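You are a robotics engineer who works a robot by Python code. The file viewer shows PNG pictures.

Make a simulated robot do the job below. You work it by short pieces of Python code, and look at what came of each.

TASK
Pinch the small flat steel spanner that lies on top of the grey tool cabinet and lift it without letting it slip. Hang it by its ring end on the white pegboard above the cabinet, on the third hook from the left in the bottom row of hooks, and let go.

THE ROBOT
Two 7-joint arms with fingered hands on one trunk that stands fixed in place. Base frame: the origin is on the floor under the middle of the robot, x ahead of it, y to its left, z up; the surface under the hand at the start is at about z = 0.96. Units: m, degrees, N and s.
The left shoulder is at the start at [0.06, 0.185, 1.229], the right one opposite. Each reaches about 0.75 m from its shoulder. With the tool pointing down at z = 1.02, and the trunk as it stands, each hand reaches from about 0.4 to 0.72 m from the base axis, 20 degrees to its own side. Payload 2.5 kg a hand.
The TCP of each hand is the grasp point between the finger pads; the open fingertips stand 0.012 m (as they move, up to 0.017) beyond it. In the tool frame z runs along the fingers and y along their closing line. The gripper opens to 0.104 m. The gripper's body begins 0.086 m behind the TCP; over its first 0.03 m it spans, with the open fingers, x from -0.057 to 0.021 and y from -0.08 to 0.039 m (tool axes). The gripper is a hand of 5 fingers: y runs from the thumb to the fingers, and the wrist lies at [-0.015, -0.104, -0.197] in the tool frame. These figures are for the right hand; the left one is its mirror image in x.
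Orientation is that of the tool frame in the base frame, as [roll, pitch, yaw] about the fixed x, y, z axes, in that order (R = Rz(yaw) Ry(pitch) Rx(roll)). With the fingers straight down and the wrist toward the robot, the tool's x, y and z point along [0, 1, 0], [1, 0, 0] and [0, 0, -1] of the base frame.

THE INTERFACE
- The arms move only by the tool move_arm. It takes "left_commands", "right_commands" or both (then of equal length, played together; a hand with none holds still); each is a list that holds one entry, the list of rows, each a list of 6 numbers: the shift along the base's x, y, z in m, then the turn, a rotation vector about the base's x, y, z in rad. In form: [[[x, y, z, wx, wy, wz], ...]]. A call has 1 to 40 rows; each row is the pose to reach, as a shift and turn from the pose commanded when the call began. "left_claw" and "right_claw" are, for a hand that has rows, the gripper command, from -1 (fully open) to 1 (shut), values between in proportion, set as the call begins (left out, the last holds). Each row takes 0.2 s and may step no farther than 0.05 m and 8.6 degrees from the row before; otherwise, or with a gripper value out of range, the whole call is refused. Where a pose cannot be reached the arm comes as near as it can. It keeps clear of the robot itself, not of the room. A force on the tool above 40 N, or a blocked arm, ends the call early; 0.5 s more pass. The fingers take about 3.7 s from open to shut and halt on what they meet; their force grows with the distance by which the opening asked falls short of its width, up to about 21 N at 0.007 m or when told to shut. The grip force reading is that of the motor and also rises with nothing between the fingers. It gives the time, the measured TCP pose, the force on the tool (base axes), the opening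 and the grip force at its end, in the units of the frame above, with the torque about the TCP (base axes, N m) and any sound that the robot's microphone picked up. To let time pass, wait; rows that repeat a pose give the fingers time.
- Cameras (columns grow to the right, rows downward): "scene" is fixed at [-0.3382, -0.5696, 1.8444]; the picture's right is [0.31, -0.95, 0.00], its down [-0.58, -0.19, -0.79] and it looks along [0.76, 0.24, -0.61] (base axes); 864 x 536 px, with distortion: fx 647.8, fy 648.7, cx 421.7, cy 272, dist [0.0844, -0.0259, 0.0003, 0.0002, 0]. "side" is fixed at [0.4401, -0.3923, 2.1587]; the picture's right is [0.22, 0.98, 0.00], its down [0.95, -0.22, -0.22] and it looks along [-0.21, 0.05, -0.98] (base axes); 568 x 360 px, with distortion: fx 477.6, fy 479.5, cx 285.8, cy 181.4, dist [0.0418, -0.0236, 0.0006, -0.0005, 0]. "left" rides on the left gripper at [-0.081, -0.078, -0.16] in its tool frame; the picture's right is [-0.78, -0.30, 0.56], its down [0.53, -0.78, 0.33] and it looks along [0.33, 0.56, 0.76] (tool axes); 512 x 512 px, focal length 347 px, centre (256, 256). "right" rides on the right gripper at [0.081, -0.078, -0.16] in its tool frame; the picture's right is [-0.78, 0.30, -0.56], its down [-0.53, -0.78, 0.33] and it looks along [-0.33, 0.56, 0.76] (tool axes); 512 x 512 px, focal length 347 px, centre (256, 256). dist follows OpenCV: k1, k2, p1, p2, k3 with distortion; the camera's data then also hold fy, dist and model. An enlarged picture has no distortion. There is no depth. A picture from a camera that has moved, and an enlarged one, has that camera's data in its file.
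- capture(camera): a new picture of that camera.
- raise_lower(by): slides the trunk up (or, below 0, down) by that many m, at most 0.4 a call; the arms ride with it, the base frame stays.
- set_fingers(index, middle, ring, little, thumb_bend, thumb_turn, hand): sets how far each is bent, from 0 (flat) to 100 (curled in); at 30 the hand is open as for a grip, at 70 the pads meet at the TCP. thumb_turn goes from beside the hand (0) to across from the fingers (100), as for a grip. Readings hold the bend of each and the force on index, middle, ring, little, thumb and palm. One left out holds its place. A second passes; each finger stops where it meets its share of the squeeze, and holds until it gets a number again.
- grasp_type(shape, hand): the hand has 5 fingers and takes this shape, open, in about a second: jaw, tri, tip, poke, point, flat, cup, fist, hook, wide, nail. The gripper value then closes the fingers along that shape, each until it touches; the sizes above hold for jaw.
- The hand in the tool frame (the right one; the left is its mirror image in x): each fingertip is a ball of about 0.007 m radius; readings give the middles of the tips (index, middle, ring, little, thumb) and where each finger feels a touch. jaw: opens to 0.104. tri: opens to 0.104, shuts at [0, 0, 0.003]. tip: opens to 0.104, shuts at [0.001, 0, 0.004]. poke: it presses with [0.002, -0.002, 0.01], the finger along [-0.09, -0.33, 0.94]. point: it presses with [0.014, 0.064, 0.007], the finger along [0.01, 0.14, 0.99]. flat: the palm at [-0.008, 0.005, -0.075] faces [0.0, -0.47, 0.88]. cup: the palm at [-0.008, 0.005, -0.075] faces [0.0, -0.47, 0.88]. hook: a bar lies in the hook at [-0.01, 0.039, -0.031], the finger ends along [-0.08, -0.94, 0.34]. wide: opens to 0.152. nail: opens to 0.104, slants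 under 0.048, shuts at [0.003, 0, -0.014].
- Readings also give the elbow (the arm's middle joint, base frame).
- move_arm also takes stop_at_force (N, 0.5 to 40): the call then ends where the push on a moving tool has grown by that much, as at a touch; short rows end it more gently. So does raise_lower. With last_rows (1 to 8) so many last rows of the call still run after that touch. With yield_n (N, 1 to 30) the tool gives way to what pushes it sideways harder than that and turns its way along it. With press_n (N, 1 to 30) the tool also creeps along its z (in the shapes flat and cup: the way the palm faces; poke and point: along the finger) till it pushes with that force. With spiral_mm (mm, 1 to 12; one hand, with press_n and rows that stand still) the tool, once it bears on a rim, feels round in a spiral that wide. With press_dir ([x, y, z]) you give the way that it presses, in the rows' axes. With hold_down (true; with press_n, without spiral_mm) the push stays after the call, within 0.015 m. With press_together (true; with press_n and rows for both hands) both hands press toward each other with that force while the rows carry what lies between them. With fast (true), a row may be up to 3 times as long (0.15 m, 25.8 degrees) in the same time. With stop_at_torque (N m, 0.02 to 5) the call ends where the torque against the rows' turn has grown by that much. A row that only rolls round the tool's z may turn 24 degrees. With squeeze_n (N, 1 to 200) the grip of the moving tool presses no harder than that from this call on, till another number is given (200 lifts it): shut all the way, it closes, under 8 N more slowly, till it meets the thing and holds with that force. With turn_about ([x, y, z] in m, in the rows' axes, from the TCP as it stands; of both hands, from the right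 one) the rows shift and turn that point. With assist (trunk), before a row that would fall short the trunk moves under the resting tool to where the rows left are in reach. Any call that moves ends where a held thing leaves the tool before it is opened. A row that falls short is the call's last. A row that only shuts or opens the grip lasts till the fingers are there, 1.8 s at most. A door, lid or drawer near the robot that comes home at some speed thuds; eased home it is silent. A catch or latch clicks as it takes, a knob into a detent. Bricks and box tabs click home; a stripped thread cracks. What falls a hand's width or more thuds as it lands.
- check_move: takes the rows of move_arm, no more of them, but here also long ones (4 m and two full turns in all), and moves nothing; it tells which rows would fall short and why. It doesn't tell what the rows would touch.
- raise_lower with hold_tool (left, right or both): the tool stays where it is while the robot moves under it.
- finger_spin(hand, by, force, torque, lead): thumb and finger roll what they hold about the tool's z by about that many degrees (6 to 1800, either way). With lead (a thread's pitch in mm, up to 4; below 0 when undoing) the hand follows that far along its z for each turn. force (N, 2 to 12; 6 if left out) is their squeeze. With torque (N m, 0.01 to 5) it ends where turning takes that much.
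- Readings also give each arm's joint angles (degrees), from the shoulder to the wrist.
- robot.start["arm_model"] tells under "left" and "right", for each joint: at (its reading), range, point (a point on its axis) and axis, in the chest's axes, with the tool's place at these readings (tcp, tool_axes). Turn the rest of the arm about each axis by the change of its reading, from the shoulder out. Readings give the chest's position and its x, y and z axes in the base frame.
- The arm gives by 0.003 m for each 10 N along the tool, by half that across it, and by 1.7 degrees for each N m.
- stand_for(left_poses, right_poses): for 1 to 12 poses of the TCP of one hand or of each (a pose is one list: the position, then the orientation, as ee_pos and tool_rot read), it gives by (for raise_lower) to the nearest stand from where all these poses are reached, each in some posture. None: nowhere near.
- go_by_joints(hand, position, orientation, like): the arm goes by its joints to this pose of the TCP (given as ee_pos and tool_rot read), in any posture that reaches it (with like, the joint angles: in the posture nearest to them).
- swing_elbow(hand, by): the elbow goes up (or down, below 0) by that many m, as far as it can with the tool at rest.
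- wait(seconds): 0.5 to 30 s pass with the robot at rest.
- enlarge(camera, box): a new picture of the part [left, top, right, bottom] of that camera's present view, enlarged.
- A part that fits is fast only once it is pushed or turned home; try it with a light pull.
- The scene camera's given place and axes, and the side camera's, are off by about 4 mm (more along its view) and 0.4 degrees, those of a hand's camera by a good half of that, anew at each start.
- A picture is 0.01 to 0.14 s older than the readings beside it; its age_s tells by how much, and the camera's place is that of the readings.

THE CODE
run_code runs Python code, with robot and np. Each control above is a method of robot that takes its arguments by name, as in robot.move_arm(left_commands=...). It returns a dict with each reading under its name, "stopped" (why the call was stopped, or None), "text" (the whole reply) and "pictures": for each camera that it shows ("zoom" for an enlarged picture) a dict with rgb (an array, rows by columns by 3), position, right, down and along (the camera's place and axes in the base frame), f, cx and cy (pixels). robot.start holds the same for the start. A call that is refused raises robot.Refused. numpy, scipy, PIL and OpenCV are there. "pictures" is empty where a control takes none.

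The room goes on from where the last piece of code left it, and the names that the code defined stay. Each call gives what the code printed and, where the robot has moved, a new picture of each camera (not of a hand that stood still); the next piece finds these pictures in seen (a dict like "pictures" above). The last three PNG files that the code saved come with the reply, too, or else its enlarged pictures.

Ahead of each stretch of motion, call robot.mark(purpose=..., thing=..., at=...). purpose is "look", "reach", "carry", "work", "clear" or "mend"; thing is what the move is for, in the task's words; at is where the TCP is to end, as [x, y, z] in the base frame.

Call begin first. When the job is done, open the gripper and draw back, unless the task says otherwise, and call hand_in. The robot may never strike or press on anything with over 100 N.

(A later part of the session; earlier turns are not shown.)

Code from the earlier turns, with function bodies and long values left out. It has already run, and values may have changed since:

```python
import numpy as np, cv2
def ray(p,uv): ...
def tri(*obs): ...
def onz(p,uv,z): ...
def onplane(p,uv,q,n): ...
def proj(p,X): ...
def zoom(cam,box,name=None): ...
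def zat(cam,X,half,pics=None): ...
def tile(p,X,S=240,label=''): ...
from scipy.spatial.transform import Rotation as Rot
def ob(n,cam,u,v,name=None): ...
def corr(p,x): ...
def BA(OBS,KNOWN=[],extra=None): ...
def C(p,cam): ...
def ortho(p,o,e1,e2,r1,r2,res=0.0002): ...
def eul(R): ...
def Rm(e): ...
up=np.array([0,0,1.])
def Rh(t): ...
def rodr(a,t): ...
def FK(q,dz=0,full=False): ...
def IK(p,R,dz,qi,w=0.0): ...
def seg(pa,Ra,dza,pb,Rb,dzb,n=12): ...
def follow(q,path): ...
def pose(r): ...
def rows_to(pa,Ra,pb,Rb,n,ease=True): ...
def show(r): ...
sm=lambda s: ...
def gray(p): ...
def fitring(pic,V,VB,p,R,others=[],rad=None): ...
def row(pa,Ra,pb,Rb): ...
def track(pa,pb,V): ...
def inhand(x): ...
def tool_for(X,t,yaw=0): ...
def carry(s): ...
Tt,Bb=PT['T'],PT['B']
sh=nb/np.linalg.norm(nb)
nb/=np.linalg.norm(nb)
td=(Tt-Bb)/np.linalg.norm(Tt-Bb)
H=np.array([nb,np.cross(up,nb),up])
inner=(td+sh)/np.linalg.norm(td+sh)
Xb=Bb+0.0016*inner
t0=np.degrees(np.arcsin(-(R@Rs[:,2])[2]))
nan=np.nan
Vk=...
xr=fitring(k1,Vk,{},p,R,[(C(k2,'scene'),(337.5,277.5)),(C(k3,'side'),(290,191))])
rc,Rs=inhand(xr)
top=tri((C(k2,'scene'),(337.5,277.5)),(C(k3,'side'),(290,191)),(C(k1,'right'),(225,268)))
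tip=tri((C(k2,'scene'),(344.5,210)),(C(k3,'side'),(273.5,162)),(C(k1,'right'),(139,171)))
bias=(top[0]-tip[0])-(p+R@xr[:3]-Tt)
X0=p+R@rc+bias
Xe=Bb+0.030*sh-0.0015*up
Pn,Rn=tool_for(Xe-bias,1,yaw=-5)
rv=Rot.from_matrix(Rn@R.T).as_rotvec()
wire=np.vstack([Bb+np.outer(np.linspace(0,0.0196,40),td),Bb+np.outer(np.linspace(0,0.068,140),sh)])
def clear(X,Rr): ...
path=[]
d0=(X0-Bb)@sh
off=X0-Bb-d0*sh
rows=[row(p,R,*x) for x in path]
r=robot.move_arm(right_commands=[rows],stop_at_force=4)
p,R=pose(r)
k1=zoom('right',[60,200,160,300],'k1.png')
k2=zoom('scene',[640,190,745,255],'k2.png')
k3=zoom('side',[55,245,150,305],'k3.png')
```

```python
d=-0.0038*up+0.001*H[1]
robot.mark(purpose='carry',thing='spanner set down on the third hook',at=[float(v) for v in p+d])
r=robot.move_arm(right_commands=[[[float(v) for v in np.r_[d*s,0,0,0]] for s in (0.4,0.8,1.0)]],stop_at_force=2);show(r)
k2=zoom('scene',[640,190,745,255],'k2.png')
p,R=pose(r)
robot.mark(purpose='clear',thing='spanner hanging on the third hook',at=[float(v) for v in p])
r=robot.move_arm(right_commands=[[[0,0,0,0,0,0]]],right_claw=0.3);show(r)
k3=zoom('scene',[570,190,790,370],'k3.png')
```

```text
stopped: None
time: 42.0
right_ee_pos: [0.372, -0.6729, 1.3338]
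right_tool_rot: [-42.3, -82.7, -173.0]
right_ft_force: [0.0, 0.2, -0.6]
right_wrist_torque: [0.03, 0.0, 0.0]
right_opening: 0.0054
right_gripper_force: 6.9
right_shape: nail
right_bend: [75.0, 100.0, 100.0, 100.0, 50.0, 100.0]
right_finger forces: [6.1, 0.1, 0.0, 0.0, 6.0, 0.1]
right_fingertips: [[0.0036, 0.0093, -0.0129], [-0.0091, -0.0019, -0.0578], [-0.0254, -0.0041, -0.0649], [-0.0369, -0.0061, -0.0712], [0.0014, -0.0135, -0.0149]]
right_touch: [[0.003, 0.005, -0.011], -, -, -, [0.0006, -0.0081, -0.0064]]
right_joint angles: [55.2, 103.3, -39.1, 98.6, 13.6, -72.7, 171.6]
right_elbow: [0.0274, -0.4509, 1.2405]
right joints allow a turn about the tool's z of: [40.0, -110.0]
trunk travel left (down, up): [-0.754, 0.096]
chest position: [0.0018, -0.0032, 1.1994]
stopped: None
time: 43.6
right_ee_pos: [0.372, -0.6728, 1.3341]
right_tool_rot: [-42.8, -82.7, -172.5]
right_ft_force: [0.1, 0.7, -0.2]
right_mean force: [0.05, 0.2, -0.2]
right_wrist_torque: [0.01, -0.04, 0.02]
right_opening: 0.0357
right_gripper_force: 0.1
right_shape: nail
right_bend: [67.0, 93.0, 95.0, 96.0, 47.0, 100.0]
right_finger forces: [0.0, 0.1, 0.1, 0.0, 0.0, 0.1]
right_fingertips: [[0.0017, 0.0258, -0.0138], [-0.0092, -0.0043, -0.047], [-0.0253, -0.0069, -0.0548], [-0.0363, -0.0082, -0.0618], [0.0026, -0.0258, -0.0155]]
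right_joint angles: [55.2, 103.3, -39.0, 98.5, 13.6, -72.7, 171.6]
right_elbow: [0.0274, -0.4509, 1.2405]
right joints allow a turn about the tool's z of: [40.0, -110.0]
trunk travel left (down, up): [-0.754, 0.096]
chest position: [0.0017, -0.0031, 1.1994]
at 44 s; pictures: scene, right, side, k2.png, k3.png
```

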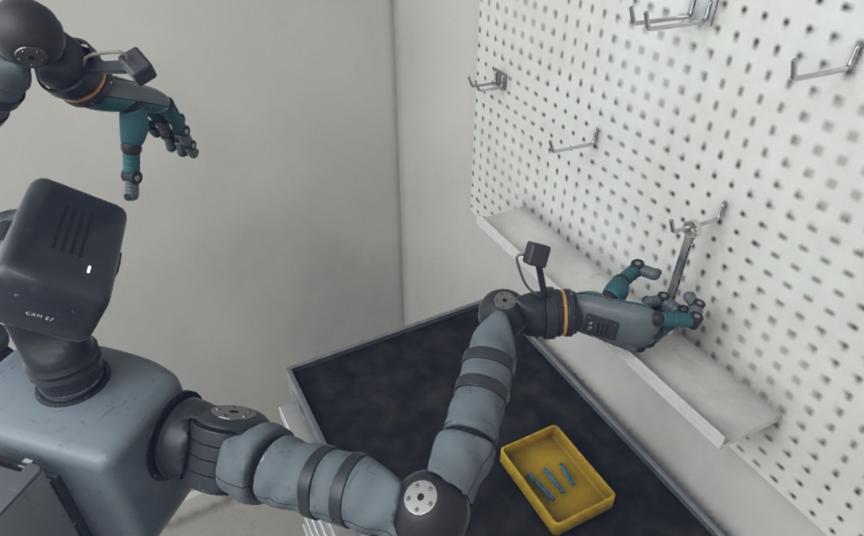

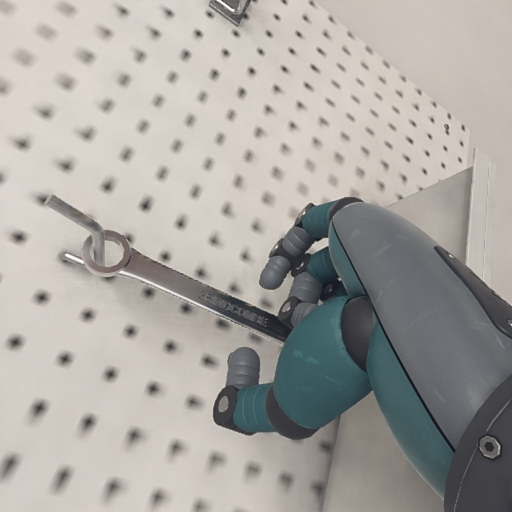

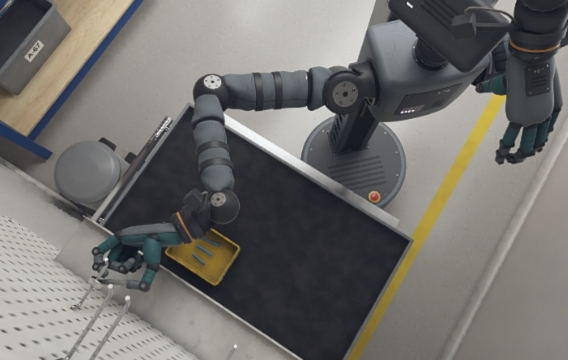

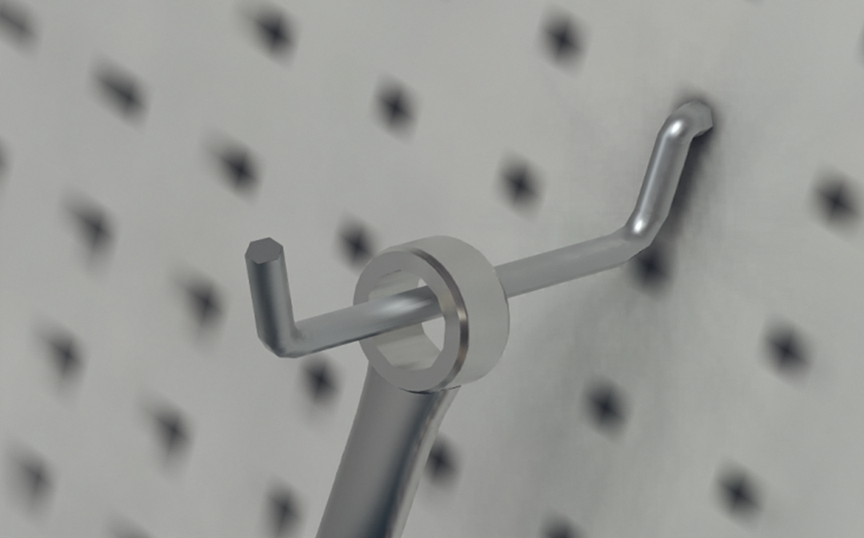

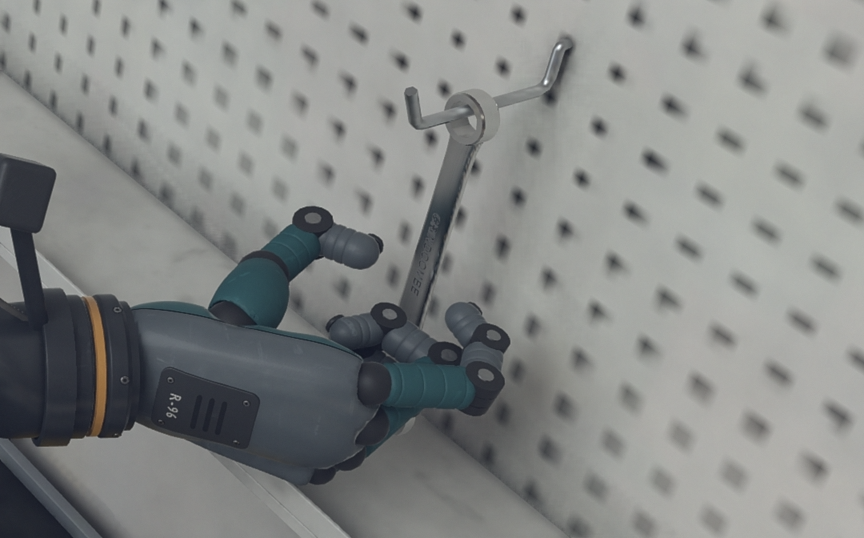

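```python
p,R=pose(r)
zb=R[:,2].copy();zb[2]=0;zb/=np.linalg.norm(zb)
dirb=-(zb+nb)/np.linalg.norm(zb+nb)
Pe=p+0.125*dirb
rows=rows_to(p,R,Pe,R,10)
t=robot.check_move(right_commands=[rows])['text'];print(t)
if t.startswith('every row'):
    robot.mark(purpose='clear',thing='spanner hanging on the third hook',at=[float(v) for v in Pe])
    r=robot.move_arm(right_commands=[rows],right_claw=-1);show(r)
    e1=zoom('scene',[570,190,790,370],'e1.png')
    r=robot.wait(seconds=2)
    e2=zoom('scene',[570,190,790,370],'e2.png');print(r['right_opening'])
```

```text
every row is in reach
right fingertips at the last pose, as now bent (base frame): [[0.252, -0.605, 1.333], [0.243, -0.562, 1.321], [0.24, -0.555, 1.305], [0.237, -0.55, 1.293], [0.28, -0.563, 1.337]]
stopped: None
time: 45.9
right_ee_pos: [0.279, -0.5924, 1.3328]
right_tool_rot: [-43.4, -82.7, -171.9]
right_ft_force: [-0.3, -0.5, -0.5]
right_wrist_torque: [0.01, 0.04, 0.04]
right_opening: 0.0999
right_gripper_force: 0.0
right_shape: nail
right_bend: [33.0, 93.0, 95.0, 96.0, 30.0, 97.0]
right_finger forces: [0.1, 0.1, 0.0, 0.1, 0.0, 0.0]
right_fingertips: [[0.0, 0.0538, 0.0039], [-0.0092, -0.0043, -0.047], [-0.0253, -0.0069, -0.0548], [-0.0366, -0.009, -0.0626], [-0.0005, -0.06, 0.0018]]
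right_joint angles: [88.7, 118.4, -60.3, 129.4, 19.2, -87.0, 165.9]
right_elbow: [-0.0532, -0.4318, 1.2115]
right joints allow a turn about the tool's z of: [40.0, -210.0]
trunk travel left (down, up): [-0.754, 0.096]
chest position: [0.0009, -0.0028, 1.1985]
0.0999
at 48 s; pictures: scene, right, side, e1.png, e2.png
```

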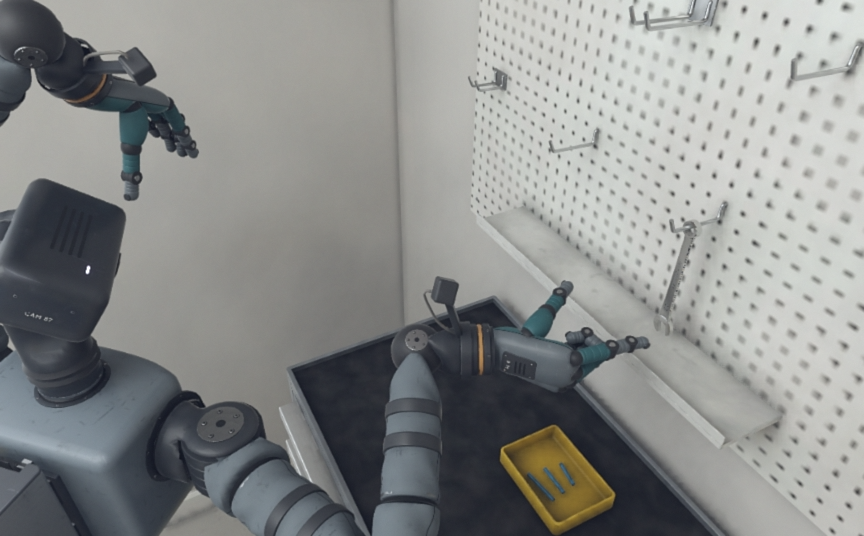

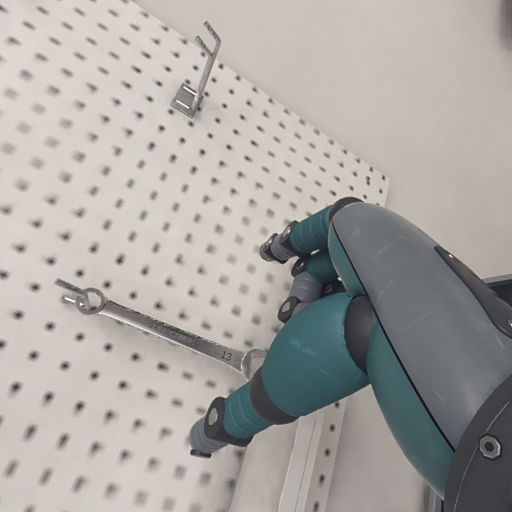

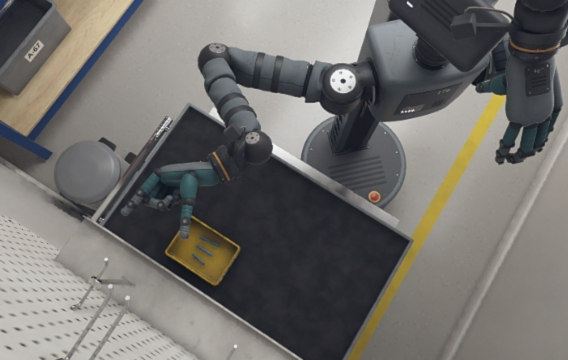

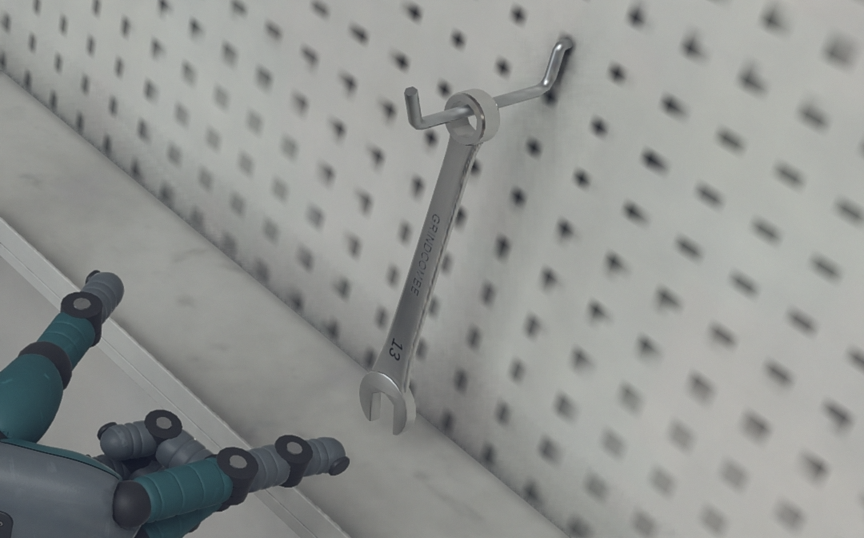

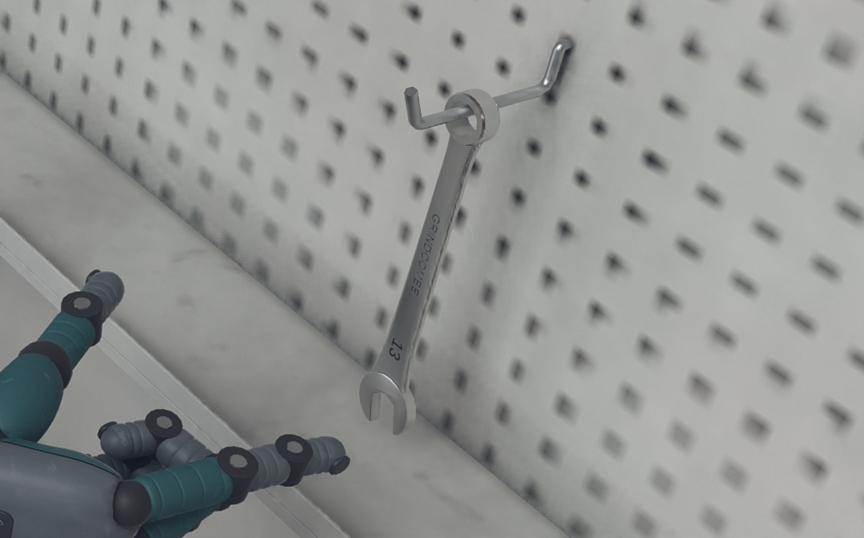

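Request:
hand_in()

```text
Handed in.
```

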